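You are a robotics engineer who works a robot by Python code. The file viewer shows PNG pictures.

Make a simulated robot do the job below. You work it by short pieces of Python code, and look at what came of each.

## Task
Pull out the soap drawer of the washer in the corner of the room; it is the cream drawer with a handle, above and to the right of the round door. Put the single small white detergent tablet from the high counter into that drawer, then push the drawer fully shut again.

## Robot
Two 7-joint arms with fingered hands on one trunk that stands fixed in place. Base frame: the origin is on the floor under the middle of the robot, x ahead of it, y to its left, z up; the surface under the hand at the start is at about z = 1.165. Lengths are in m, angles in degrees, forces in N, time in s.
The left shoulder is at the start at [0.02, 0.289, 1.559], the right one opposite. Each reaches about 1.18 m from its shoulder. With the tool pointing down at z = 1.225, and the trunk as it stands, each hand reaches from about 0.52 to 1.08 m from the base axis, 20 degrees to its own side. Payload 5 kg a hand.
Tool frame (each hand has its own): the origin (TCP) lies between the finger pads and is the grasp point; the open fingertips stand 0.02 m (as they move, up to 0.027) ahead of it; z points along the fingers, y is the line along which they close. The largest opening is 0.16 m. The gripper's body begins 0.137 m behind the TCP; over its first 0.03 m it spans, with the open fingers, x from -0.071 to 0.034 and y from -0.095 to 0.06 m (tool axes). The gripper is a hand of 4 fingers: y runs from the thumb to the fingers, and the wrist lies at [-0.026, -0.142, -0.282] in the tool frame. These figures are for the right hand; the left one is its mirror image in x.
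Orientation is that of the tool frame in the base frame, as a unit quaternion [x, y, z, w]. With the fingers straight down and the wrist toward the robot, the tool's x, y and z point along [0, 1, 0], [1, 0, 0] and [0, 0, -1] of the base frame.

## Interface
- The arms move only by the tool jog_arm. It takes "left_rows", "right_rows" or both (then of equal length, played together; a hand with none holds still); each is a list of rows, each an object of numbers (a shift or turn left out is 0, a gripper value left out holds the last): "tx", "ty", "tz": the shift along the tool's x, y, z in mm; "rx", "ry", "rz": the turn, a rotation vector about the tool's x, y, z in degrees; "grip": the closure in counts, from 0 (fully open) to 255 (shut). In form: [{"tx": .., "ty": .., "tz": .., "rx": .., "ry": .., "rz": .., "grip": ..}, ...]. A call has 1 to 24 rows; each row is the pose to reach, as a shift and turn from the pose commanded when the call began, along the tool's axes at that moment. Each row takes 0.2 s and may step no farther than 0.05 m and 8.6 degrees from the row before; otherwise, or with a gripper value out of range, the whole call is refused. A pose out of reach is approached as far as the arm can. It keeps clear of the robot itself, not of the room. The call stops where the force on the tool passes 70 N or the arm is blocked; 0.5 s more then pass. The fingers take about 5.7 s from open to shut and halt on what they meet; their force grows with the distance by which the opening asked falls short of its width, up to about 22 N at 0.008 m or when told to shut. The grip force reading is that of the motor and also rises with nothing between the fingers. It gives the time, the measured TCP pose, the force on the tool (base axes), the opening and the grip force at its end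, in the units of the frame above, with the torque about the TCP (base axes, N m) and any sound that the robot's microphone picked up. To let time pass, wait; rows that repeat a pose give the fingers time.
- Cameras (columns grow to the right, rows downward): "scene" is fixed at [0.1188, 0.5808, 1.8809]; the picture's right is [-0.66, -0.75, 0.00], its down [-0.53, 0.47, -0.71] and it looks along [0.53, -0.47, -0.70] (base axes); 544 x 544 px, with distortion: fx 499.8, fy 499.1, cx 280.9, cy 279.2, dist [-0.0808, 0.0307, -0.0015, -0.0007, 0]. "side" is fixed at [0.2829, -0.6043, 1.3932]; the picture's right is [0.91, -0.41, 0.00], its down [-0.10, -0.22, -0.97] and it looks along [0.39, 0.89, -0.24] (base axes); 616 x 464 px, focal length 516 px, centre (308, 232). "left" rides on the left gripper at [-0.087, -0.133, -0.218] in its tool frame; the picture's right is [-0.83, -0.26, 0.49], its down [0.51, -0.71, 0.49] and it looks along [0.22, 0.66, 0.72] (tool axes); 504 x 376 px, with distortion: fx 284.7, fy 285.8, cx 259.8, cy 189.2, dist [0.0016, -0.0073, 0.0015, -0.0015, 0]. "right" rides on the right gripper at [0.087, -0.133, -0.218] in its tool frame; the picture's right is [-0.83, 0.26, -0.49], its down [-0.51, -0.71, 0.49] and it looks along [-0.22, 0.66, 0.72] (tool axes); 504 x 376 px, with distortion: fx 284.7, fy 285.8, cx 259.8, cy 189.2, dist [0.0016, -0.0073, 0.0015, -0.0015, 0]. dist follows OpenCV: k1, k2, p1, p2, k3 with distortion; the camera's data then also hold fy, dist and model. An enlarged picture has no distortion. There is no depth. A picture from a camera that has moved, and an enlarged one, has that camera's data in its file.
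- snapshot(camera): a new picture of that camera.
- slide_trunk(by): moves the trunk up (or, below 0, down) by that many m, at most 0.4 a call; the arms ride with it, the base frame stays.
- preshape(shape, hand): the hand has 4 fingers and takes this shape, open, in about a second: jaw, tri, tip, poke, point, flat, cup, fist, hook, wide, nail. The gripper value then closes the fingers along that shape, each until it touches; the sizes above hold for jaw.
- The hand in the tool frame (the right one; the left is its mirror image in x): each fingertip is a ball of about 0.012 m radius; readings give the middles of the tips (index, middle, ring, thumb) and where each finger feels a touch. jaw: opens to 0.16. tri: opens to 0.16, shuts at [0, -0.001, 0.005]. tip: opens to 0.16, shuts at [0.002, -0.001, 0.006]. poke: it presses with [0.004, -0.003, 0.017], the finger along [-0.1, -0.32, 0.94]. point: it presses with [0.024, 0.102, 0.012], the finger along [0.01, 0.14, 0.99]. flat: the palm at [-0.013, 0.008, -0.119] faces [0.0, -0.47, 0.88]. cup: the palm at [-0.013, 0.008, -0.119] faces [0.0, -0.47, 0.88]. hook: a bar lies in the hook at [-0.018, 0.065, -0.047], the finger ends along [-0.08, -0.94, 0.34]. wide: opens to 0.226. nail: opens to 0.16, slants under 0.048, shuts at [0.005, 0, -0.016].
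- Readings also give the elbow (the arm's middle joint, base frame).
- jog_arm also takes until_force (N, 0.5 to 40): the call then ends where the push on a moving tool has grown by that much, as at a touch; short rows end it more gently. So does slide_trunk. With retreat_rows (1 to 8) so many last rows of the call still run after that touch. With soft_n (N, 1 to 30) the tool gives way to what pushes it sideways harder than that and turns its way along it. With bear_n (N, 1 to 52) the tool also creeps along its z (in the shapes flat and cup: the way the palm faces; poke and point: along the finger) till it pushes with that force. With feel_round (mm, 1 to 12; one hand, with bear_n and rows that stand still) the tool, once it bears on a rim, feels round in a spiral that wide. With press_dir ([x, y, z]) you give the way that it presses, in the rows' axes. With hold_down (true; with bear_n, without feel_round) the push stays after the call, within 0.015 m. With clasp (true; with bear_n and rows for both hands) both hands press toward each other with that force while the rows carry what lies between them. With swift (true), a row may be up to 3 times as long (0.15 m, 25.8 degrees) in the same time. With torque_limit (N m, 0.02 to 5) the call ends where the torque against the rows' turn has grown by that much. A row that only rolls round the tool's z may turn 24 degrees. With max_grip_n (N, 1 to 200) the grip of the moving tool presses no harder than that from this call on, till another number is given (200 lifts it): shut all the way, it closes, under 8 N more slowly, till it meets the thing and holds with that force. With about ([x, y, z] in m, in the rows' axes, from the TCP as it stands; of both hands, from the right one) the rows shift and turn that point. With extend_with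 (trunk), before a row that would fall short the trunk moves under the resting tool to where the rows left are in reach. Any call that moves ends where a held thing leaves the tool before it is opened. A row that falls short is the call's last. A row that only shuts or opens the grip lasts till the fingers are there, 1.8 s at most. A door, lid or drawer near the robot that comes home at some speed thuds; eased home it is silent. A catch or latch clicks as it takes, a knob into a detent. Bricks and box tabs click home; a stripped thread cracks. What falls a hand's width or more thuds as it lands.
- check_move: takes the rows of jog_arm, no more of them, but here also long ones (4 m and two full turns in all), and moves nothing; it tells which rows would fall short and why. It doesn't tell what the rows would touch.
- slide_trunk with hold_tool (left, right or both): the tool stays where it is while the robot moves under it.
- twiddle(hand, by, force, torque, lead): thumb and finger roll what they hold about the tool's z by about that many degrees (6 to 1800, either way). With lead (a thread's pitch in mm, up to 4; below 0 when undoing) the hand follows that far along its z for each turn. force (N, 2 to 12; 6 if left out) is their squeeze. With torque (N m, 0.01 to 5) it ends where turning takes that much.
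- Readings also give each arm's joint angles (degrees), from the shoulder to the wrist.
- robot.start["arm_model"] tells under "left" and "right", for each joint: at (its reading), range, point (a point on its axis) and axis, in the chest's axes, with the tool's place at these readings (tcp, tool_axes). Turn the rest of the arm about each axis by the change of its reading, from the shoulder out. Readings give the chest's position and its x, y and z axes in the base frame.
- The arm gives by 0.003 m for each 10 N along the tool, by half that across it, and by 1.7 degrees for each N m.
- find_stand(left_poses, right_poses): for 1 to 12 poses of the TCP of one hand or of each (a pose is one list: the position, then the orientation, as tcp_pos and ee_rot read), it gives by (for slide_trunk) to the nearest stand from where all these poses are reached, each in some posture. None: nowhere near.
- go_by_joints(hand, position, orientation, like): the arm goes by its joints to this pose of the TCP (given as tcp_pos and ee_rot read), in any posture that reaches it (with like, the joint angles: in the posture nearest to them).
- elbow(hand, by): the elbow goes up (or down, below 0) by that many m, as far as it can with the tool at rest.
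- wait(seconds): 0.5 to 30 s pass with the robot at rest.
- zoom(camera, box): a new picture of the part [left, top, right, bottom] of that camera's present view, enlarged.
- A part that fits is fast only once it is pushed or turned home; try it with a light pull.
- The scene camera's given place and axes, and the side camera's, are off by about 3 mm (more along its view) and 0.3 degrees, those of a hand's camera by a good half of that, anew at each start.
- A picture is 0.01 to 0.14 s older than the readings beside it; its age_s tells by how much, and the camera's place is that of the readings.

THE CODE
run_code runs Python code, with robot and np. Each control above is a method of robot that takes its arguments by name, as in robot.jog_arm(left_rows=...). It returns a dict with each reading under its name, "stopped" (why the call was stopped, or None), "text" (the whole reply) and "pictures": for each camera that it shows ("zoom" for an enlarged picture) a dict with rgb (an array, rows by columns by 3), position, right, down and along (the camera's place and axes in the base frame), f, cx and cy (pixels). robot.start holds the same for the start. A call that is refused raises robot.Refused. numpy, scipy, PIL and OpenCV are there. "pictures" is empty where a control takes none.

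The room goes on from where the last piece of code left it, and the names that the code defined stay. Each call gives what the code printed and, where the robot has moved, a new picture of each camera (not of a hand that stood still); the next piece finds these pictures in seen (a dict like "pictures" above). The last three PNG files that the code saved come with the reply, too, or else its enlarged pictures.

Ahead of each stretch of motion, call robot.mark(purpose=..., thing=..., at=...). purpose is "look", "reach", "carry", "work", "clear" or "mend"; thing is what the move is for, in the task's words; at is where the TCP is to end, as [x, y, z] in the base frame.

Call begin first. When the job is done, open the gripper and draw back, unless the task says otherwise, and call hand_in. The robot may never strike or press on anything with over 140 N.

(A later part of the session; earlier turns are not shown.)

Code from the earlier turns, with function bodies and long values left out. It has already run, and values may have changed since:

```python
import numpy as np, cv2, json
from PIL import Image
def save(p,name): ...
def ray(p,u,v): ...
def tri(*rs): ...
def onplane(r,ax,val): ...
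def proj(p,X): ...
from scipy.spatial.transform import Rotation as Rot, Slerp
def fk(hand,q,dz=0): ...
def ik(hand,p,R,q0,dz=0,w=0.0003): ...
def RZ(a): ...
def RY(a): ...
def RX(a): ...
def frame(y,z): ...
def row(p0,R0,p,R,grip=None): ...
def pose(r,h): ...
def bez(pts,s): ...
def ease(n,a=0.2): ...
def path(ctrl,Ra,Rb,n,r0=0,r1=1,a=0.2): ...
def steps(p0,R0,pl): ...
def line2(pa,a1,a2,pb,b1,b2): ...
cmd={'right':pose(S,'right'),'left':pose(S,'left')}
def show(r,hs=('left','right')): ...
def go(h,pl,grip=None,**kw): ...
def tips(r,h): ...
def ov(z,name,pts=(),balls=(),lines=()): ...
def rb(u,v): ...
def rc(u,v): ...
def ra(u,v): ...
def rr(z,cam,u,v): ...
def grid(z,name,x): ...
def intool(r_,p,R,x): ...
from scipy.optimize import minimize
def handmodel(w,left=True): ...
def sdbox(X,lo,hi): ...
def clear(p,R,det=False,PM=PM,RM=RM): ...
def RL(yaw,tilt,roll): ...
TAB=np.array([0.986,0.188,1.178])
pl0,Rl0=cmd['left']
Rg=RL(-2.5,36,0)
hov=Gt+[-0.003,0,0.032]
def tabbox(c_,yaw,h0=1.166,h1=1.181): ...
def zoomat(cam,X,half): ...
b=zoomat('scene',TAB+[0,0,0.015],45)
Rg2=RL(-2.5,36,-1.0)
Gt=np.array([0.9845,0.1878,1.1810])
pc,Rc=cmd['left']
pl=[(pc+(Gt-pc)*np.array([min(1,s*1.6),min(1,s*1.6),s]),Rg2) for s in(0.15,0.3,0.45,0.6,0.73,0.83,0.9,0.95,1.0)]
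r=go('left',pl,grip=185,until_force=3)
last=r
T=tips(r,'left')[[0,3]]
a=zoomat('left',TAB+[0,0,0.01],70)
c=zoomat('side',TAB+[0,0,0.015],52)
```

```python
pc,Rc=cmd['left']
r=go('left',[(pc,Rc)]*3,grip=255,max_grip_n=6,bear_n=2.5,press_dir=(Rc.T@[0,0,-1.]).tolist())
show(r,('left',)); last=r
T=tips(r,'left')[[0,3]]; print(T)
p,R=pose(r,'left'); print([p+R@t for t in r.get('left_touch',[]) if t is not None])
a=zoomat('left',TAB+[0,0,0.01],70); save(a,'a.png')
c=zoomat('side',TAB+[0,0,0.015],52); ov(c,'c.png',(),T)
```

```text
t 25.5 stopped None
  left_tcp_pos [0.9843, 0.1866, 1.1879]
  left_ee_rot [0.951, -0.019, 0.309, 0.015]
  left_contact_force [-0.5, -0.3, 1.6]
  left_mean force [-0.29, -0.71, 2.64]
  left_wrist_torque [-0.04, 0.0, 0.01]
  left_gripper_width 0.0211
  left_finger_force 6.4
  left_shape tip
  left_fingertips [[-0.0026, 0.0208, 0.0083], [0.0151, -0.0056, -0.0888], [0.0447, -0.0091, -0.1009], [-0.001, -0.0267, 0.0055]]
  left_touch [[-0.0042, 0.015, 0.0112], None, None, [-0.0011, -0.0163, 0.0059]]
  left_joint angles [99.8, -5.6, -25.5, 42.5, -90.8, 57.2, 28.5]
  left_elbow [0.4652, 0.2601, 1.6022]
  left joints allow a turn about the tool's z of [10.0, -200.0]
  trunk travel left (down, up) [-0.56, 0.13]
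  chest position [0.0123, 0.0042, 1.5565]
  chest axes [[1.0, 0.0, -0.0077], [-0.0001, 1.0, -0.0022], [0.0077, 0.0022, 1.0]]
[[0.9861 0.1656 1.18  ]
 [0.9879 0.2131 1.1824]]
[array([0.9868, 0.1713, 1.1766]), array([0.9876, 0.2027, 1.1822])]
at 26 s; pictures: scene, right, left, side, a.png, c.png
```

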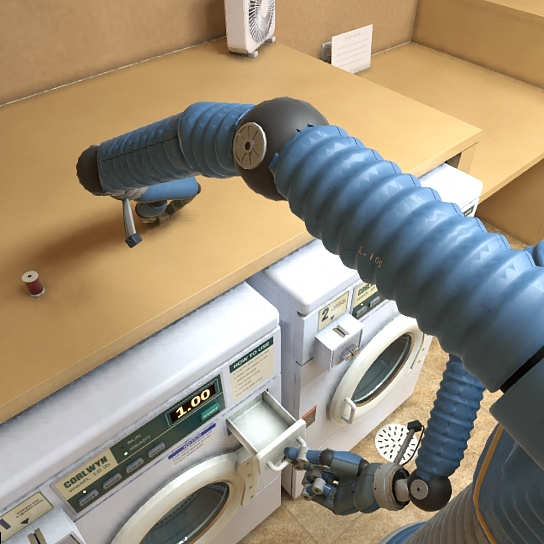

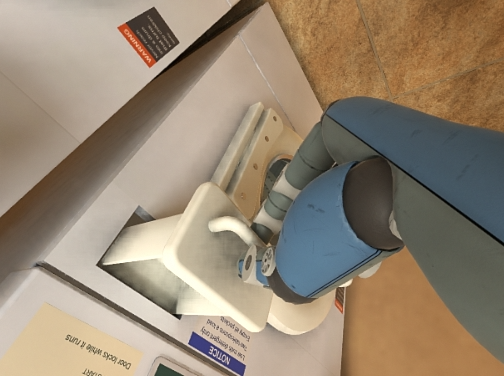

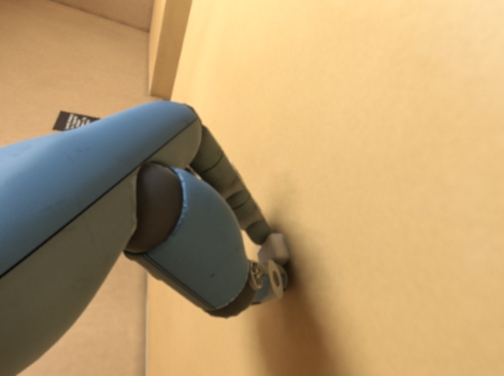

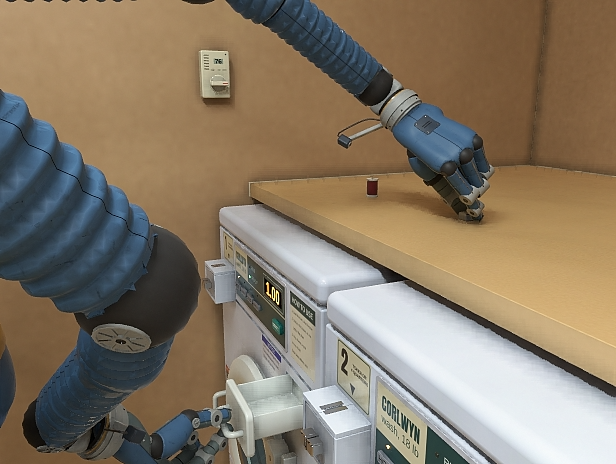

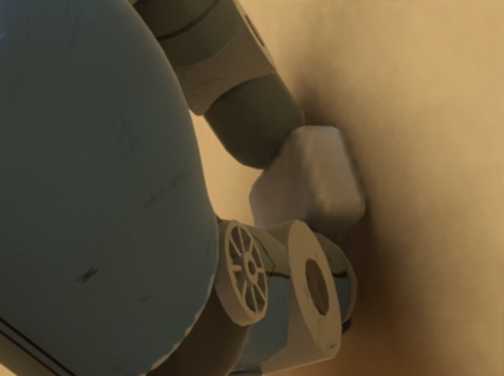

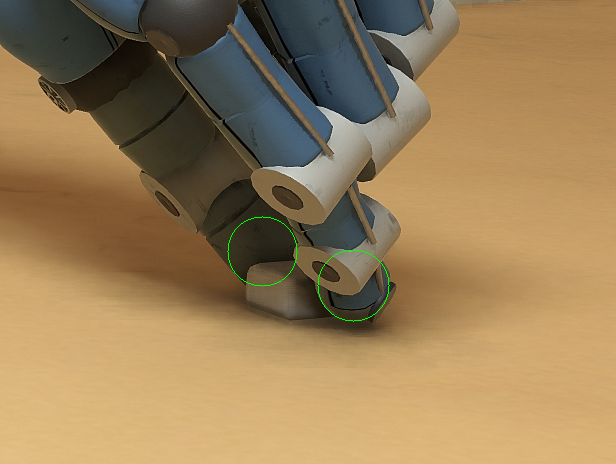

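```python
robot.mark(purpose='carry',thing='white detergent tablet into the soap drawer',at=[0.58,0.236,0.833])
pc,Rc=cmd['left']
r=go('left',[(pc+[-0.2*max(0,d-0.012),0,d],Rc) for d in(0.004,0.011,0.019,0.027,0.035)],grip=255)
show(r,('left',)); last=r
T=tips(r,'left')[[0,3]]; print(T)
a=zoomat('left',T.mean(0),70); save(a,'a.png')
c=zoomat('side',T.mean(0),52); save(c,'c.png')
```

```text
t 28.1 stopped None
  left_tcp_pos [0.9797, 0.186, 1.2234]
  left_ee_rot [0.951, -0.019, 0.309, 0.014]
  left_contact_force [0.3, -0.3, 0.6]
  left_wrist_torque [0.04, 0.03, 0.02]
  left_gripper_width 0.0244
  left_finger_force 2.8
  left_shape tip
  left_fingertips [[-0.0034, 0.0221, 0.0058], [0.0151, -0.0057, -0.0834], [0.0447, -0.0088, -0.0955], [0.0008, -0.0283, 0.0051]]
  left_touch [[-0.002, 0.0114, 0.0062], None, None, [-0.002, -0.0162, 0.0047]]
  left_joint angles [104.1, -6.8, -25.9, 46.8, -90.8, 58.2, 28.5]
  left_elbow [0.4601, 0.2518, 1.637]
  left joints allow a turn about the tool's z of [20.0, -210.0]
  trunk travel left (down, up) [-0.56, 0.13]
  chest position [0.0126, 0.0042, 1.5565]
  chest axes [[1.0, 0.0, -0.0079], [0.0, 1.0, -0.0022], [0.0079, 0.0022, 1.0]]
[[0.9794 0.1638 1.217 ]
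 [0.9846 0.2141 1.2193]]
at 28 s; pictures: scene, right, left, side, a.png, c.png
```

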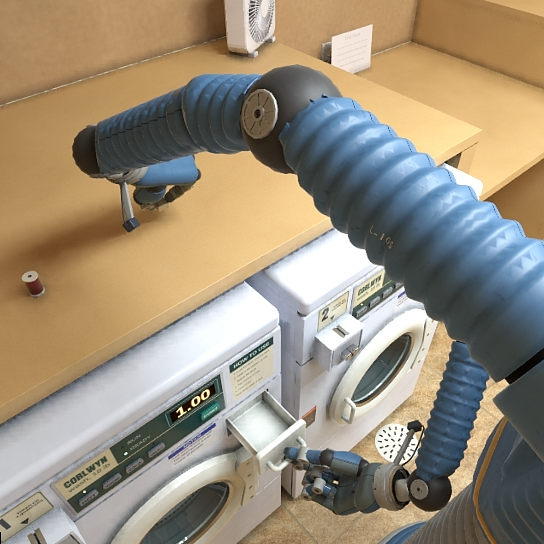

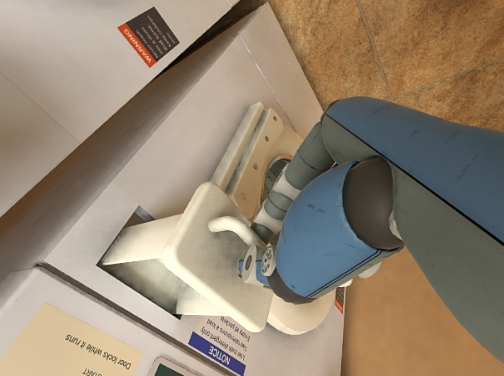

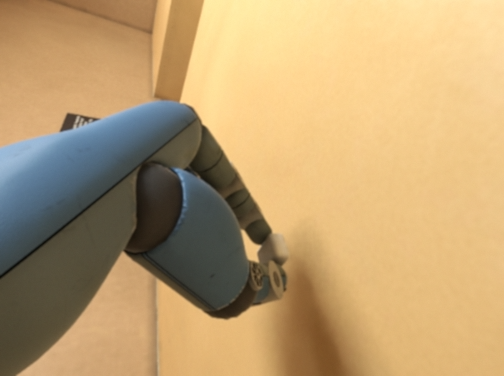

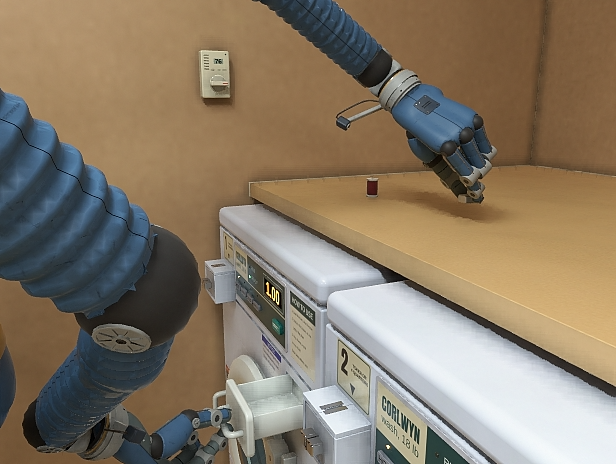

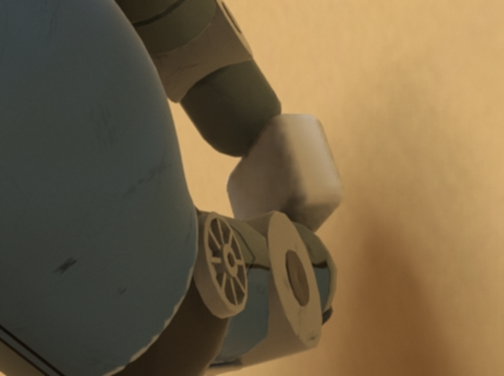

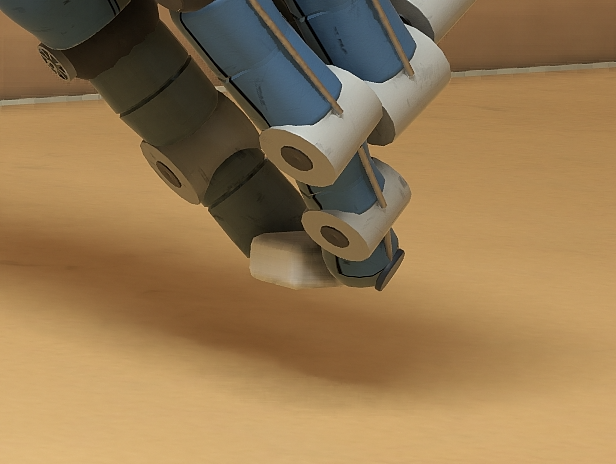

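```python
def boxlines(c_,R_,dims=(0.036,0.026,0.015)):
    V=np.array([[sx,sy,sz] for sx in(-1,1) for sy in(-1,1) for sz in(-1,1)])*np.array(dims)/2
    W=c_+V@R_.T
    return [(W[i],W[j]) for i in range(8) for j in range(i+1,8) if bin(i^j).count('1')==1]
cc=np.array([0.9822,0.1885,1.2105])
a=zoomat('left',T.mean(0),45); ov(a,'a.png',(),T,boxlines(cc,RZ(-2.5)))
c=zoomat('side',T.mean(0),36); ov(c,'c.png',(),T,boxlines(cc,RZ(-2.5)))
b=zoomat('scene',T.mean(0),36); save(b,'b.png')
PM,RM=handmodel(0.033); PM[:,1]-=0.001
for yaw,tilt in((20,22),(25,22),(30,22),(25,26),(30,26),(35,26),(30,30)):
    def f(v):
        R=RL(yaw,tilt,np.clip(v[2]*1000,-10,10)); return -clear(np.array([v[0],v[1],0.824])-R[:,2]*0.005,R,PM=PM,RM=RM)
    best=min((minimize(f,[0.58,0.236,s],method='Nelder-Mead',options=dict(xatol=1e-4,fatol=2e-5,initial_simplex=np.array([0.58,0.236,s])+np.r_[np.zeros((1,3)),np.eye(3)*0.004])) for s in(-0.006,0,0.003)),key=lambda o:o.fun)
    R=RL(yaw,tilt,np.clip(best.x[2]*1000,-10,10)); p=np.array([*best.x[:2],0.824])-R[:,2]*0.005
    print(yaw,tilt,best.x,p,clear(p,R,True,PM,RM))
```

```text
20 22 [ 0.5874  0.231  -0.0052] [0.5855 0.2308 0.8286] {'L': -0.0004, 'R': -0.0004, 'plate': 0.0093, 'washer': -0.0002, 'counter': 0.1883, 'wall': 0.4202, 'rh': 0.0568}
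25 22 [ 0.5844  0.2323 -0.0056] [0.5826 0.2319 0.8286] {'L': 0.0007, 'R': 0.0007, 'plate': 0.0027, 'washer': 0.0015, 'counter': 0.192, 'wall': 0.4294, 'rh': 0.0505}
30 22 [0.5783 0.24   0.0026] [0.5768 0.2388 0.8286] {'L': 0.001, 'R': 0.001, 'plate': 0.001, 'washer': 0.001, 'counter': 0.1872, 'wall': 0.469, 'rh': 0.0478}
25 26 [ 0.5911  0.2315 -0.0081] [0.5888 0.2312 0.8284] {'L': 0.0004, 'R': 0.0004, 'plate': 0.0024, 'washer': 0.001, 'counter': 0.1985, 'wall': 0.4289, 'rh': 0.0512}
30 26 [ 0.5856  0.238  -0.0016] [0.5836 0.237  0.8285] {'L': 0.0009, 'R': 0.0009, 'plate': 0.001, 'washer': 0.0009, 'counter': 0.1955, 'wall': 0.4629, 'rh': 0.0482}
35 26 [0.5769 0.2487 0.0097] [0.5756 0.2468 0.8284] {'L': 0.0005, 'R': -0.0001, 'plate': -0.0001, 'washer': -0.0001, 'counter': 0.1877, 'wall': 0.5119, 'rh': 0.0474}
30 30 [ 0.5916  0.2384 -0.0035] [0.5893 0.2374 0.8283] {'L': 0.0007, 'R': 0.0006, 'plate': 0.0007, 'washer': 0.0007, 'counter': 0.2011, 'wall': 0.4647, 'rh': 0.0484}
at 28 s; pictures: a.png, c.png, b.png
```

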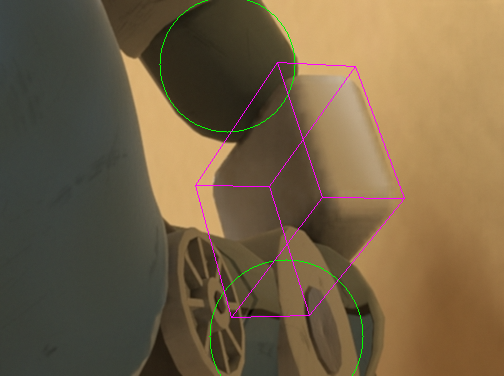

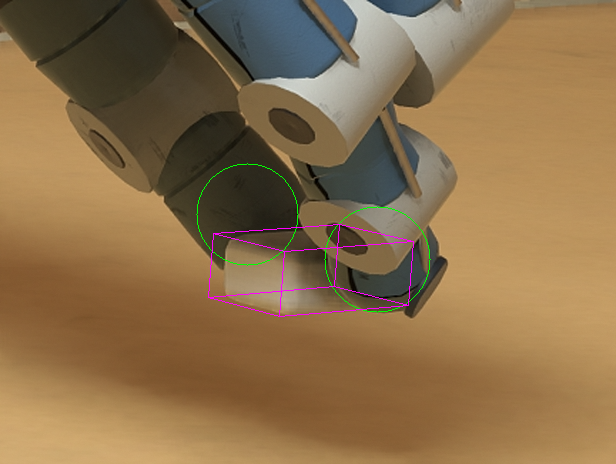

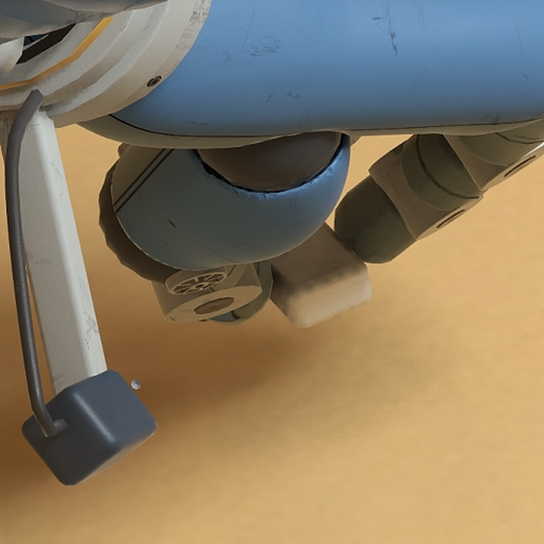

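```python
Rd=RL(27,25,-3)
hovd=np.array([0.574,0.235,0.888])
pc,Rc=cmd['left']
ctrl=[pc,[0.80,0.22,1.27],[0.56,0.235,1.30],[0.52,0.235,1.24],[0.55,0.235,1.02],hovd]
pl=path(ctrl,Rc,Rd,24,0.1,0.95,a=0.25)
print(steps(pc,Rc,pl))
q=np.array(last['left_joint angles'])
for p,R in pl:
    q,e=ik('left',p-[0.011,0.003,-0.006],R,q); pts=fk('left',q)[2]
    d=clear(p,R,True); k=min(d,key=d.get)
    print(p.round(3),q.round(0),round(e,3),'elb',pts[3].round(2),'wr',pts[5].round(2),k,d[k])
ck=robot.check_move(left_rows=[row(pc,Rc,p,R) for p,R in pl[1:]]+[row(pc,Rc,[0.582,0.235,0.825],Rd)]); print(ck['text'])
c=zoomat('side',T.mean(0)+[-0.05,0,0.08],100)
im=c['rgb'].copy(); p,R=pose(last,'left'); P2,R2=handmodel(0.025)
for X,rad in list(zip(p+P2@R.T,R2))[6::7]:
    u=proj(c,X); d=(X-c['position'])@c['along']; cv2.circle(im,(int(u[0]),int(u[1])),int(c['f']*rad/d),(0,255,0),1)
Image.fromarray(im).save('c.png')
```

```text
(np.float64(0.037662924743463264), np.float64(1.8695207064683508))
[0.971 0.188 1.225] [106.  -7. -25.  50. -90.  58.  27.] 0.0 elb [0.46 0.25 1.65] wr [0.82 0.34 1.47] counter 0.0415
[0.957 0.191 1.229] [108.  -8. -25.  55. -89.  58.  24.] 0.0 elb [0.45 0.24 1.67] wr [0.81 0.34 1.48] counter 0.0451
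[0.936 0.194 1.234] [111.  -8. -24.  62. -88.  59.  20.] 0.0 elb [0.45 0.24 1.69] wr [0.79 0.34 1.48] counter 0.05
[0.909 0.198 1.239] [115.  -9. -23.  70. -86.  59.  15.] 0.0 elb [0.44 0.23 1.72] wr [0.76 0.35 1.49] counter 0.0558
[0.876 0.203 1.246] [119. -10. -22.  78. -84.  58.  11.] 0.0 elb [0.42 0.22 1.75] wr [0.73 0.35 1.49] counter 0.0624
[0.84  0.208 1.252] [123. -11. -21.  87. -81.  58.   7.] 0.0 elb [0.41 0.22 1.77] wr [0.69 0.35 1.5 ] counter 0.0685
[0.802 0.212 1.257] [127. -12. -21.  95. -79.  58.   4.] 0.0 elb [0.39 0.21 1.8 ] wr [0.65 0.35 1.51] counter 0.0733
[0.765 0.216 1.26 ] [130. -13. -20. 102. -76.  59.   0.] 0.0 elb [0.38 0.2  1.82] wr [0.61 0.35 1.51] counter 0.0764
[0.728 0.22  1.26 ] [133. -13. -20. 109. -74.  59.  -3.] 0.0 elb [0.36 0.2  1.83] wr [0.57 0.35 1.51] counter 0.0775
[0.69  0.223 1.257] [135. -14. -20. 116. -71.  60.  -6.] 0.0 elb [0.35 0.19 1.85] wr [0.53 0.35 1.51] counter 0.086
[0.654 0.227 1.25 ] [137. -15. -19. 122. -68.  61. -10.] 0.0 elb [0.34 0.19 1.85] wr [0.49 0.35 1.5 ] counter 0.1019
[0.619 0.229 1.235] [136. -15. -19. 127. -64.  62. -14.] 0.0 elb [0.34 0.19 1.85] wr [0.46 0.35 1.49] washer 0.1078
[0.59  0.232 1.211] [134. -15. -19. 131. -59.  64. -19.] 0.0 elb [0.35 0.19 1.84] wr [0.43 0.35 1.47] washer 0.0896
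[0.57  0.233 1.179] [130. -15. -18. 133. -54.  66. -23.] 0.0 elb [0.37 0.19 1.81] wr [0.41 0.35 1.44] washer 0.0713
[0.559 0.234 1.143] [125. -14. -17. 133. -50.  68. -26.] 0.0 elb [0.39 0.19 1.78] wr [0.39 0.35 1.4 ] washer 0.0579
[0.554 0.235 1.106] [120. -14. -17. 131. -46.  69. -29.] 0.0 elb [0.41 0.19 1.75] wr [0.39 0.34 1.36] washer 0.0563
[0.553 0.235 1.068] [115. -13. -16. 129. -42.  69. -30.] 0.0 elb [0.43 0.2  1.71] wr [0.39 0.34 1.33] washer 0.0454
[0.554 0.235 1.031] [110. -12. -15. 125. -39.  69. -30.] 0.0 elb [0.44 0.2  1.68] wr [0.39 0.34 1.29] washer 0.0344
[0.558 0.235 0.993] [106. -12. -14. 122. -36.  69. -31.] 0.0 elb [0.45 0.21 1.65] wr [0.39 0.33 1.26] washer 0.0294
[0.562 0.235 0.96 ] [102. -11. -14. 118. -34.  68. -30.] 0.0 elb [0.46 0.21 1.62] wr [0.4  0.33 1.22] washer 0.0238
[0.566 0.235 0.932] [ 99. -10. -13. 114. -32.  67. -30.] 0.0 elb [0.46 0.22 1.59] wr [0.4  0.33 1.2 ] washer 0.0187
[0.57  0.235 0.911] [ 96. -10. -13. 111. -32.  66. -30.] 0.0 elb [0.46 0.22 1.57] wr [0.4  0.33 1.18] washer 0.015
[0.572 0.235 0.897] [ 94. -10. -13. 109. -31.  66. -30.] 0.0 elb [0.46 0.22 1.56] wr [0.41 0.33 1.16] washer 0.0124
[0.574 0.235 0.888] [ 93. -10. -13. 108. -31.  66. -30.] 0.0 elb [0.46 0.22 1.55] wr [0.41 0.33 1.15] washer 0.0108
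every row is in reach
left fingertips at the last pose, as now bent (base frame): [[0.591, 0.214, 0.819], [0.556, 0.233, 0.907], [0.574, 0.247, 0.93], [0.57, 0.259, 0.819]]
at 28 s; pictures: scene, side, c.png
```

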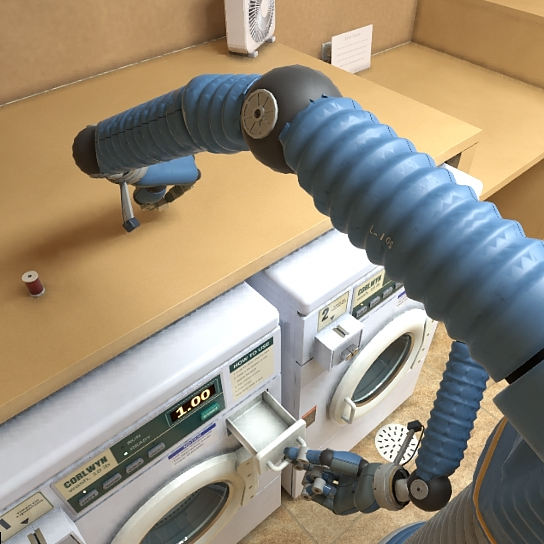

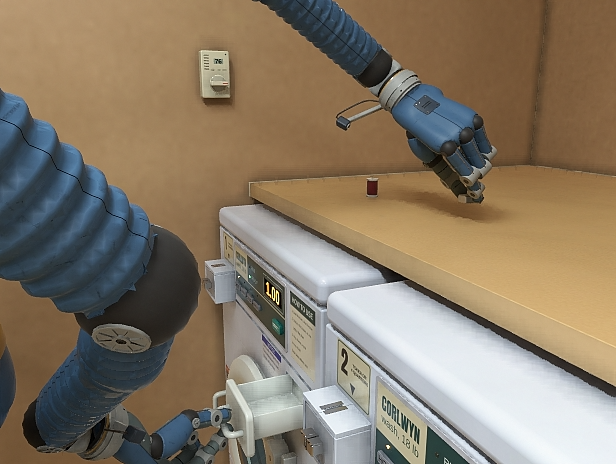

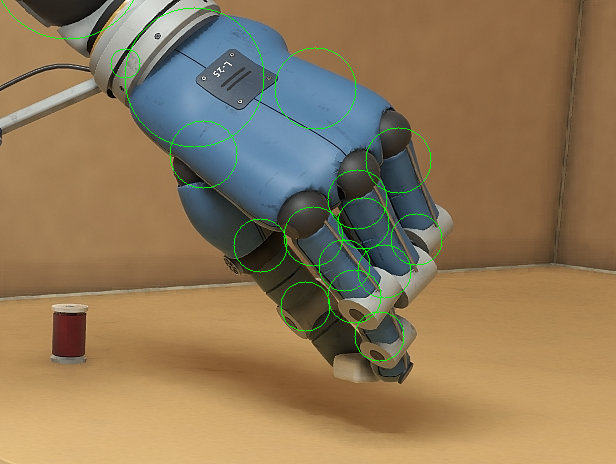

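```python
Rd=RL(25,29,-3)
hovd=np.array([0.571,0.235,0.886])
ctrl=[pc,[0.80,0.22,1.27],[0.56,0.235,1.30],[0.52,0.235,1.24],[0.55,0.235,1.02],hovd]
pl=path(ctrl,Rc,Rd,24,0.1,0.95,a=0.25)
print(clear(hovd,Rd,True))
r=go('left',pl,max_grip_n=6)
show(r); last=r
T=tips(r,'left')[[0,3]]; print(T)
rim=[([0.523,0.289,0.85],[0.633,0.289,0.85]),([0.523,0.179,0.85],[0.633,0.179,0.85]),([0.523,0.179,0.862],[0.523,0.289,0.862])]
a=zoomat('left',T.mean(0)-[0,0,0.02],110); ov(a,'a.png',(),T,rim)
c=zoomat('side',T.mean(0),75); ov(c,'c.png',(),T,rim)
b=zoomat('right',T.mean(0),130); ov(b,'b.png',(),T,rim)
```

```text
{'L': 0.0289, 'R': 0.0322, 'plate': 0.0277, 'washer': 0.019, 'counter': 0.178, 'wall': 0.4524, 'rh': 0.0711}
t 34.2 stopped None
  left_tcp_pos [0.5696, 0.2314, 0.8865]
  left_ee_rot [0.944, 0.217, 0.247, -0.029]
  left_contact_force [0.1, -0.3, -0.4]
  left_wrist_torque [0.0, -0.01, 0.03]
  left_gripper_width 0.0225
  left_finger_force 2.5
  left_shape tip
  left_fingertips [[-0.0021, 0.0223, 0.0063], [0.0146, -0.0045, -0.0838], [0.0447, -0.0088, -0.0955], [-0.0001, -0.027, 0.0041]]
  left_touch [[-0.0026, 0.012, 0.0065], None, None, [-0.0014, -0.015, 0.006]]
  left_joint angles [92.5, -6.1, -9.4, 108.3, -29.8, 66.6, -39.6]
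  left_elbow [0.465, 0.2451, 1.5462]
  left joints allow a turn about the tool's z of [110.0, -360.0]
  right_tcp_pos [0.4812, 0.2338, 0.8128]
  right_ee_rot [0.602, -0.371, 0.371, -0.601]
  right_contact_force [0.0, 0.1, -0.8]
  right_wrist_torque [-0.04, 0.01, 0.0]
  right_gripper_width 0.0057
  right_finger_force 22.2
  right_shape tip
  right_fingertips [[0.0031, 0.0143, 0.0071], [-0.0154, -0.004, -0.0925], [-0.0454, -0.0065, -0.1028], [0.0012, -0.0147, 0.004]]
  right_touch [[0.0023, 0.0067, 0.0026], None, None, [-0.0003, -0.0044, 0.0028]]
  right_joint angles [45.6, -13.9, 42.5, 67.0, -9.0, 65.5, 122.9]
  right_elbow [0.3074, -0.1607, 1.2411]
  trunk travel left (down, up) [-0.56, 0.13]
  chest position [0.011, 0.0042, 1.5589]
  chest axes [[1.0, 0.0, -0.0064], [0.0, 1.0, -0.0022], [0.0064, 0.0022, 1.0]]
[[0.5803 0.2114 0.8811]
 [0.5599 0.2564 0.8814]]
at 34 s; pictures: scene, right, left, side, a.png, c.png, b.png
```

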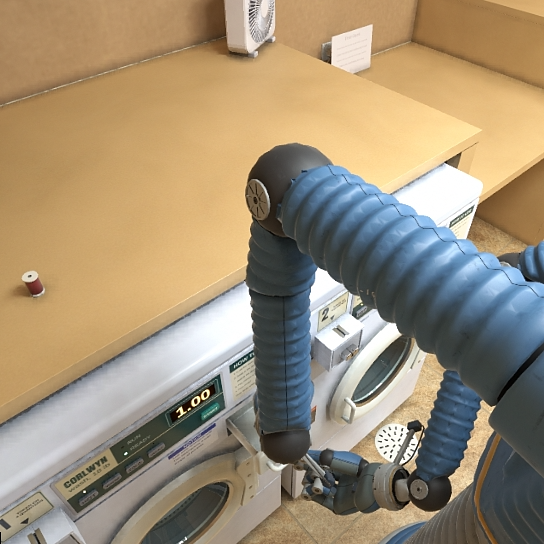

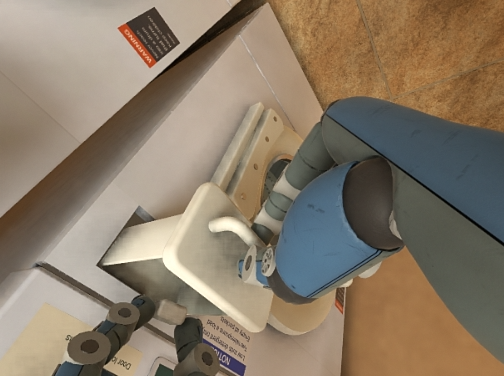

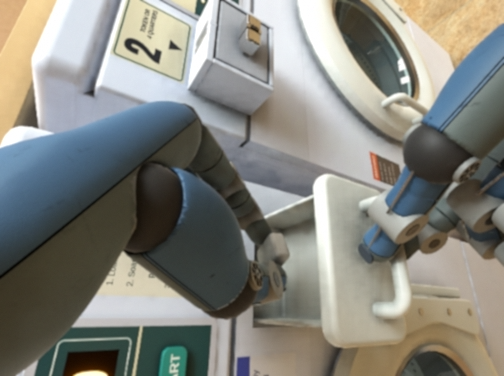

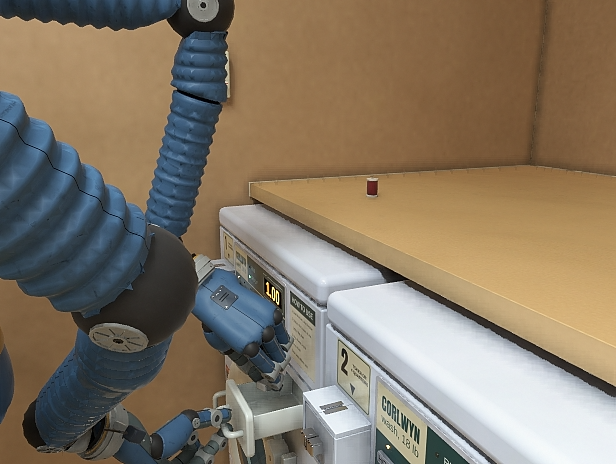

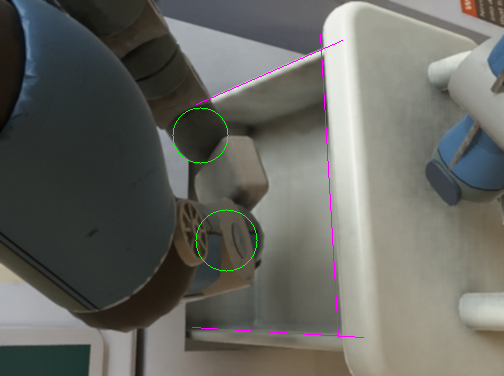

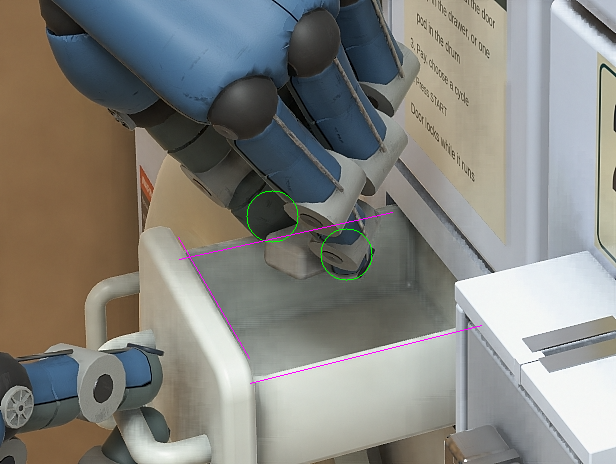

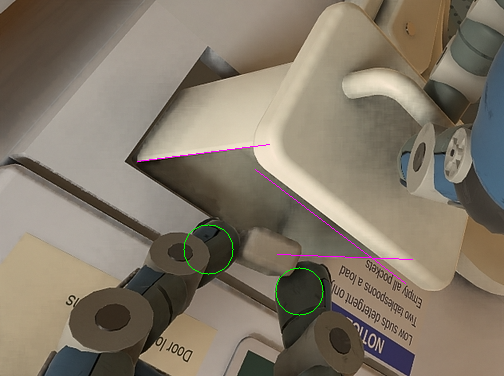

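```python
p,R=pose(last,'left')
J={}
for nm,ub,uc in(('iDIP',(177,252),(335,258)),('iPIP',(113,314),(312,217)),('tIP',(339,350),(199,184)),('tab',(271,251),(298,253))):
    X,e=tri(ray(b,ub[0]-1,ub[1]+3),rr(c,'side',*uc)); J[nm]=R.T@(X-p); print(nm,X,e,J[nm])
print('ringPIP near face',intool(rr(c,'side',381,100),p,R,0.036), 'far',intool(rr(c,'side',404,66),p,R,0.066))
def cyl(c0,L,rad):
    th=np.linspace(0,2*np.pi,24,endpoint=False)
    return np.array([[c0[0]+s*L,c0[1]+rad*np.cos(t),c0[2]+rad*np.sin(t)] for s in(0,.5,1) for t in th])
def cap(a_,b_,rad): return np.array([np.array(a_)*(1-s)+np.array(b_)*s for s in np.linspace(0,1,9)]),np.full(9,rad)
def model2(op):
    di=np.array([0,op/2,0]); ex=np.array([0.014,0,0])
    pts=np.r_[cyl(J['iDIP']+di,0.028,0.014),cyl(J['iPIP']+di*.6,0.03,0.015),cyl(J['tIP']-di,0.031,0.0155),cyl(intool(rr(c,'side',381,100),p,R,0.036),0.03,0.015)]
    cs=[cap(np.array([-0.0021,0.0223,0.0063])+di,J['iDIP']+di+ex,0.0125),cap(J['iDIP']+di+ex,J['iPIP']+di*.6+ex,0.013),cap(np.array([0,-0.027,0.0041])-di,J['tIP']-di+ex,0.0135),cap(J['tIP']-di+ex,np.array([0,-0.056,-0.077])-di*.6,0.014)]
    return np.vstack([pts]+[x[0] for x in cs]),np.concatenate([np.zeros(len(pts))]+[x[1] for x in cs])
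PM2,RM2=model2(0.008)
print('now',clear(p,R,True,PM2,RM2))
for zt in(0.826,0.832):
  for yaw,tilt in((25,29),(25,24),(30,29),(32,24),(38,27),(15,22),(5,20)):
    def f(v):
        return -clear(np.array([v[0],v[1],zt]),RL(yaw,tilt,np.clip(v[2]*1000,-8,8)),PM=PM2,RM=RM2)
    best=min((minimize(f,[0.58,0.236,s],method='Nelder-Mead',options=dict(xatol=1e-4,fatol=2e-5,initial_simplex=np.array([0.58,0.236,s])+np.r_[np.zeros((1,3)),np.eye(3)*0.004])) for s in(-0.006,0)),key=lambda o:o.fun)
    print(zt,yaw,tilt,best.x,clear(np.array([*best.x[:2],zt]),RL(yaw,tilt,np.clip(best.x[2]*1000,-8,8)),True,PM2,RM2))
```

```text
iDIP [0.5657 0.1902 0.8928] [0.0006, 0.0006] [-0.0163  0.0359 -0.014 ]
iPIP [0.5499 0.1728 0.9241] [0.0008, 0.0008] [-0.0206  0.0466 -0.0514]
tIP [0.5244 0.2602 0.9031] [0.0009, 0.0009] [-0.0162 -0.0443 -0.0304]
tab [0.5627 0.2325 0.8731] [0.0006, 0.0006] [-0.0114 -0.0046  0.0088]
ringPIP near face [ 0.036   0.0486 -0.065 ] far [ 0.066   0.0296 -0.0467]
now {'L': 0.0291, 'R': 0.0301, 'plate': 0.0258, 'washer': 0.0103, 'counter': 0.1892, 'wall': 0.5398, 'rh': 0.0682}
0.826 25 29 [ 0.5824  0.2361 -0.0042] {'L': -0.0013, 'R': -0.0012, 'plate': -0.0013, 'washer': -0.0013, 'counter': 0.2295, 'wall': 0.5346, 'rh': 0.0469}
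0.826 25 24 [ 0.5753  0.2383 -0.0018] {'L': -0.0017, 'R': 0.0006, 'plate': -0.0018, 'washer': -0.0018, 'counter': 0.2317, 'wall': 0.5323, 'rh': 0.0463}
0.826 30 29 [ 0.5812  0.2358 -0.003 ] {'L': -0.001, 'R': -0.0022, 'plate': -0.0038, 'washer': -0.0038, 'counter': 0.2288, 'wall': 0.5379, 'rh': 0.0425}
0.826 32 24 [ 0.5763  0.2418 -0.0031] {'L': -0.0019, 'R': 0.0044, 'plate': -0.0059, 'washer': -0.0059, 'counter': 0.2288, 'wall': 0.5318, 'rh': 0.0441}
0.826 38 27 [ 0.5819  0.2372 -0.0062] {'L': -0.0008, 'R': 0.0031, 'plate': -0.0079, 'washer': -0.0079, 'counter': 0.225, 'wall': 0.5398, 'rh': 0.0369}
0.826 15 22 [ 0.576   0.2334 -0.0026] {'L': -0.0027, 'R': -0.0027, 'plate': 0.0072, 'washer': 0.0021, 'counter': 0.2334, 'wall': 0.5306, 'rh': 0.0521}
0.826 5 20 [0.5785 0.2364 0.0046] {'L': -0.0033, 'R': -0.0033, 'plate': 0.0212, 'washer': 0.0038, 'counter': 0.24, 'wall': 0.5297, 'rh': 0.0635}
0.832 25 29 [ 0.5799  0.2369 -0.0029] {'L': 0.0002, 'R': 0.0002, 'plate': 0.0002, 'washer': 0.0005, 'counter': 0.2262, 'wall': 0.5344, 'rh': 0.0484}
0.832 25 24 [ 0.5764  0.2366 -0.0048] {'L': -0.0012, 'R': 0.0007, 'plate': -0.0013, 'washer': -0.0013, 'counter': 0.2249, 'wall': 0.5327, 'rh': 0.0484}
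0.832 30 29 [ 0.5808  0.2368 -0.0044] {'L': -0.0, 'R': 0.0007, 'plate': -0.0024, 'washer': -0.0024, 'counter': 0.2236, 'wall': 0.5365, 'rh': 0.0452}
0.832 32 24 [ 0.5787  0.2402 -0.0079] {'L': -0.0013, 'R': 0.0057, 'plate': -0.0045, 'washer': -0.0045, 'counter': 0.2214, 'wall': 0.5316, 'rh': 0.046}
0.832 38 27 [ 0.5812  0.2351 -0.0069] {'L': 0.0018, 'R': 0.0012, 'plate': -0.0065, 'washer': -0.0065, 'counter': 0.2202, 'wall': 0.5418, 'rh': 0.0376}
0.832 15 22 [0.5759 0.236  0.0008] {'L': -0.0004, 'R': -0.0004, 'plate': 0.0087, 'washer': 0.0011, 'counter': 0.2302, 'wall': 0.532, 'rh': 0.0557}
0.832 5 20 [0.5795 0.2373 0.0057] {'L': -0.001, 'R': -0.001, 'plate': 0.0241, 'washer': 0.0027, 'counter': 0.2352, 'wall': 0.5303, 'rh': 0.0668}
at 34 s; pictures: none, as the robot has not moved
```

```python
cmd['left']=(p,R)
Rd2=RL(21,26,-2); Gd=np.array([0.5775,0.236,0.828])
print(clear(Gd,Rd2,True,*model2(0.0)),clear(Gd,Rd2,True,*model2(0.006)))
sl=Slerp([0,1],Rot.from_matrix([R,Rd2]))
pl=[(p+(Gd-p)*np.array([min(1,s*2.2),min(1,s*2.2),s]),sl(min(1,s*2.2)).as_matrix()) for s in ease(14,0.2)]
r=go('left',pl,until_force=3)
show(r,('left',)); print(r['right_contact_force']); last=r
T=tips(r,'left')[[0,3]]; print(T)
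a=zoomat('left',T.mean(0),110); save(a,'a.png')
c2=zoomat('side',T.mean(0)+[0,0,0.04],60); save(c2,'c.png')
b2=zoomat('right',T.mean(0)+[0,0,0.04],110); save(b2,'b.png')
```

```text
{'L': 0.0, 'R': 0.0015, 'plate': 0.0032, 'washer': 0.0012, 'counter': 0.231, 'wall': 0.5371, 'rh': 0.049} {'L': -0.0012, 'R': -0.0003, 'plate': 0.0023, 'washer': 0.0012, 'counter': 0.231, 'wall': 0.5343, 'rh': 0.0491}
t 37.4 stopped None
  left_tcp_pos [0.5776, 0.2377, 0.8267]
  left_ee_rot [0.956, 0.181, 0.228, -0.026]
  left_contact_force [-0.5, 0.6, -0.3]
  left_wrist_torque [0.0, 0.02, 0.03]
  left_gripper_width 0.0234
  left_finger_force 2.7
  left_shape tip
  left_fingertips [[-0.0021, 0.0223, 0.0063], [0.0146, -0.0045, -0.0838], [0.0447, -0.0088, -0.0955], [-0.0001, -0.027, 0.0041]]
  left_touch [[-0.0018, 0.0114, 0.0077], None, None, [-0.0011, -0.0153, 0.0045]]
  left_joint angles [86.2, -4.7, -11.1, 97.7, -36.2, 61.8, -36.1]
  left_elbow [0.4643, 0.2603, 1.4931]
  left joints allow a turn about the tool's z of [110.0, -360.0]
  trunk travel left (down, up) [-0.56, 0.13]
  chest position [0.011, 0.0043, 1.5589]
  chest axes [[1.0, 0.0, -0.0063], [0.0, 1.0, -0.0022], [0.0063, 0.0022, 1.0]]
[-0.7, -0.5, -0.4]
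[[0.5865 0.217  0.8209]
 [0.5696 0.2634 0.8221]]
at 37 s; pictures: scene, left, side, a.png, c.png, b.png
```

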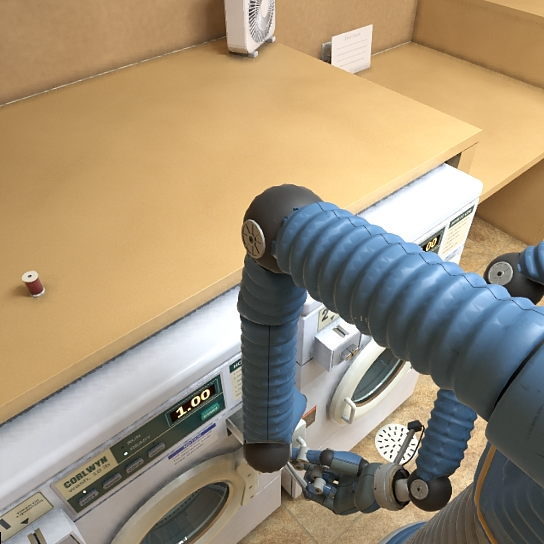

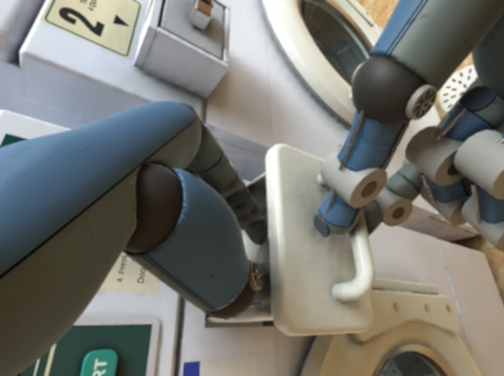

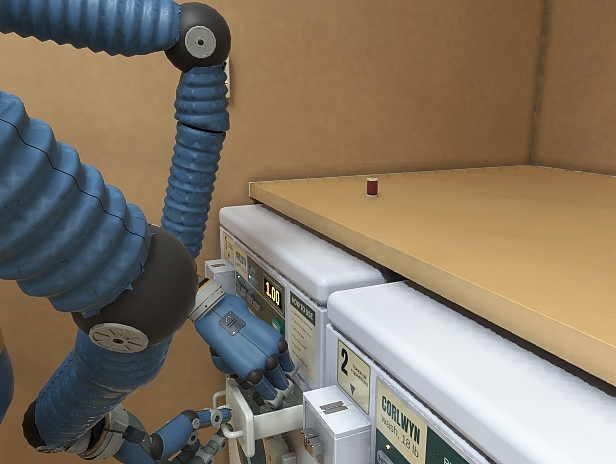

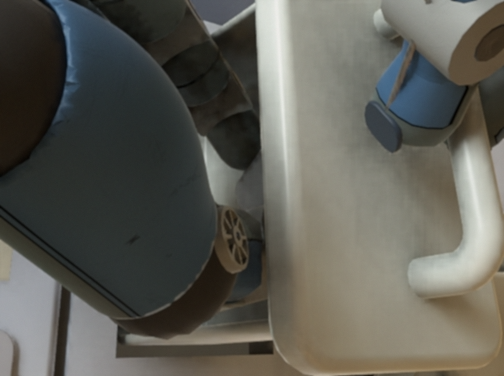

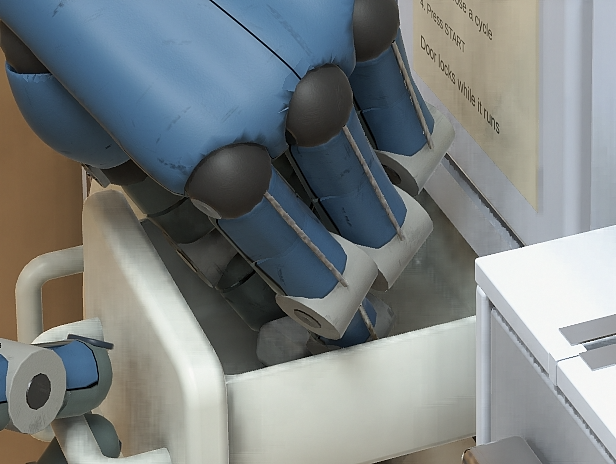

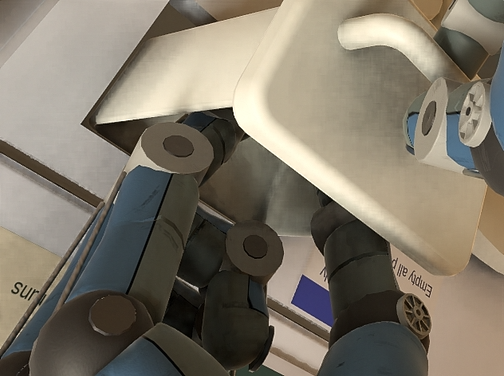

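```python
rest=np.array([0.53,0.40,1.02])
robot.mark(purpose='clear',thing='white detergent tablet',at=rest.tolist())
pc,Rc=cmd['left']
r=go('left',[(pc,Rc)],grip=203)
show(r,('left',))
tch=r.get('left_touch')
if r['stopped'] is None and r['left_gripper_width']>0.028:
    pl=path([pc,pc+[-0.001,-0.002,0.09],pc+[-0.01,-0.003,0.13],pc+[-0.035,0.03,0.18],rest],Rc,RL(5,30,0),13,0.35,1,a=0.35)
    print([ (p_.round(3).tolist(),round(clear(p_,R_,False,*model2(0.007)),3),round(clear(p_,R_),3)) for p_,R_ in pl])
    ck=robot.check_move(left_rows=[row(pc,Rc,*x) for x in pl]); print(ck['text'])
    if ck['text'].startswith('every'):
        r=go('left',pl,grip=203); show(r); last=r
b=robot.zoom(camera='scene',box=[215,370,335,490])['pictures']['zoom']; save(b,'b.png')
c3=robot.zoom(camera='side',box=[205,360,335,458])['pictures']['zoom']; save(c3,'c.png')
```

```text
t 39.0 stopped None
  left_tcp_pos [0.5759, 0.2408, 0.8281]
  left_ee_rot [0.957, 0.182, 0.226, -0.023]
  left_contact_force [-0.8, 5.6, 2.4]
  left_mean force [-0.72, 3.08, 1.37]
  left_wrist_torque [-0.21, -0.01, -0.06]
  left_gripper_width 0.031
  left_finger_force 0.1
  left_shape tip
  left_fingertips [[-0.002, 0.024, 0.0061], [0.0146, -0.0045, -0.0838], [0.0447, -0.0088, -0.0955], [0.0008, -0.0281, 0.0043]]
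  left_touch [[-0.0112, 0.0546, -0.0294], None, None, [0.0023, -0.0573, -0.0266]]
  left_joint angles [86.1, -4.3, -11.2, 97.6, -36.8, 62.0, -35.7]
  left_elbow [0.4617, 0.2598, 1.4959]
  left joints allow a turn about the tool's z of [110.0, -360.0]
  trunk travel left (down, up) [-0.56, 0.13]
  chest position [0.01, 0.0033, 1.5587]
  chest axes [[1.0, 0.0001, -0.0061], [-0.0002, 1.0, -0.0026], [0.0061, 0.0026, 1.0]]
[([0.577, 0.236, 0.836], np.float64(-0.0), np.float64(0.001)), ([0.577, 0.236, 0.851], np.float64(0.002), np.float64(0.008)), ([0.576, 0.235, 0.873], np.float64(0.003), np.float64(0.012)), ([0.573, 0.236, 0.901], np.float64(0.005), np.float64(0.014)), ([0.568, 0.242, 0.932], np.float64(0.01), np.float64(0.02)), ([0.561, 0.254, 0.959], np.float64(0.02), np.float64(0.029)), ([0.553, 0.274, 0.981], np.float64(0.031), np.float64(0.039)), ([0.545, 0.3, 0.996], np.float64(0.041), np.float64(0.048)), ([0.539, 0.329, 1.007], np.float64(0.05), np.float64(0.056)), ([0.535, 0.356, 1.014], np.float64(0.056), np.float64(0.062)), ([0.532, 0.377, 1.017], np.float64(0.061), np.float64(0.066)), ([0.531, 0.392, 1.019], np.float64(0.064), np.float64(0.069)), ([0.53, 0.4, 1.02], np.float64(0.066), np.float64(0.07))]
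every row is in reach
left fingertips at the last pose, as now bent (base frame): [[0.533, 0.378, 1.013], [0.499, 0.404, 1.099], [0.519, 0.41, 1.125], [0.529, 0.43, 1.016]]
t 42.2 stopped None
  left_tcp_pos [0.5311, 0.4028, 1.019]
  left_ee_rot [0.965, 0.039, 0.261, -0.01]
  left_contact_force [-0.2, -0.5, -0.1]
  left_wrist_torque [-0.05, -0.01, -0.01]
  left_gripper_width 0.0329
  left_finger_force 0.1
  left_shape tip
  left_fingertips [[-0.0015, 0.0293, 0.0063], [0.0163, -0.0052, -0.074], [0.0451, -0.0101, -0.0871], [-0.0009, -0.0312, 0.0049]]
  left_joint angles [105.0, 5.0, -30.6, 114.7, -68.9, 75.4, -39.9]
  left_elbow [0.4581, 0.3472, 1.6435]
  left joints allow a turn about the tool's z of [120.0, -360.0]
  right_tcp_pos [0.4811, 0.2336, 0.8128]
  right_ee_rot [0.604, -0.37, 0.37, -0.602]
  right_contact_force [0.5, -1.3, 0.1]
  right_wrist_torque [0.01, -0.03, 0.0]
  right_gripper_width 0.005
  right_finger_force 22.2
  right_shape tip
  right_fingertips [[0.0028, 0.0147, 0.0074], [-0.0154, -0.004, -0.0925], [-0.0454, -0.0065, -0.1028], [0.0006, -0.0159, 0.0049]]
  right_touch [[0.0023, 0.0073, 0.0026], None, None, [0.0002, -0.0052, 0.0031]]
  right_joint angles [45.7, -13.8, 42.5, 67.2, -9.1, 65.6, 123.0]
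  right_elbow [0.3041, -0.1596, 1.2427]
  trunk travel left (down, up) [-0.56, 0.13]
  chest position [0.0098, 0.006, 1.558]
  chest axes [[1.0, 0.0, -0.0062], [0.0, 1.0, -0.0033], [0.0062, 0.0033, 1.0]]
at 42 s; pictures: scene, right, left, side, b.png, c.png
```

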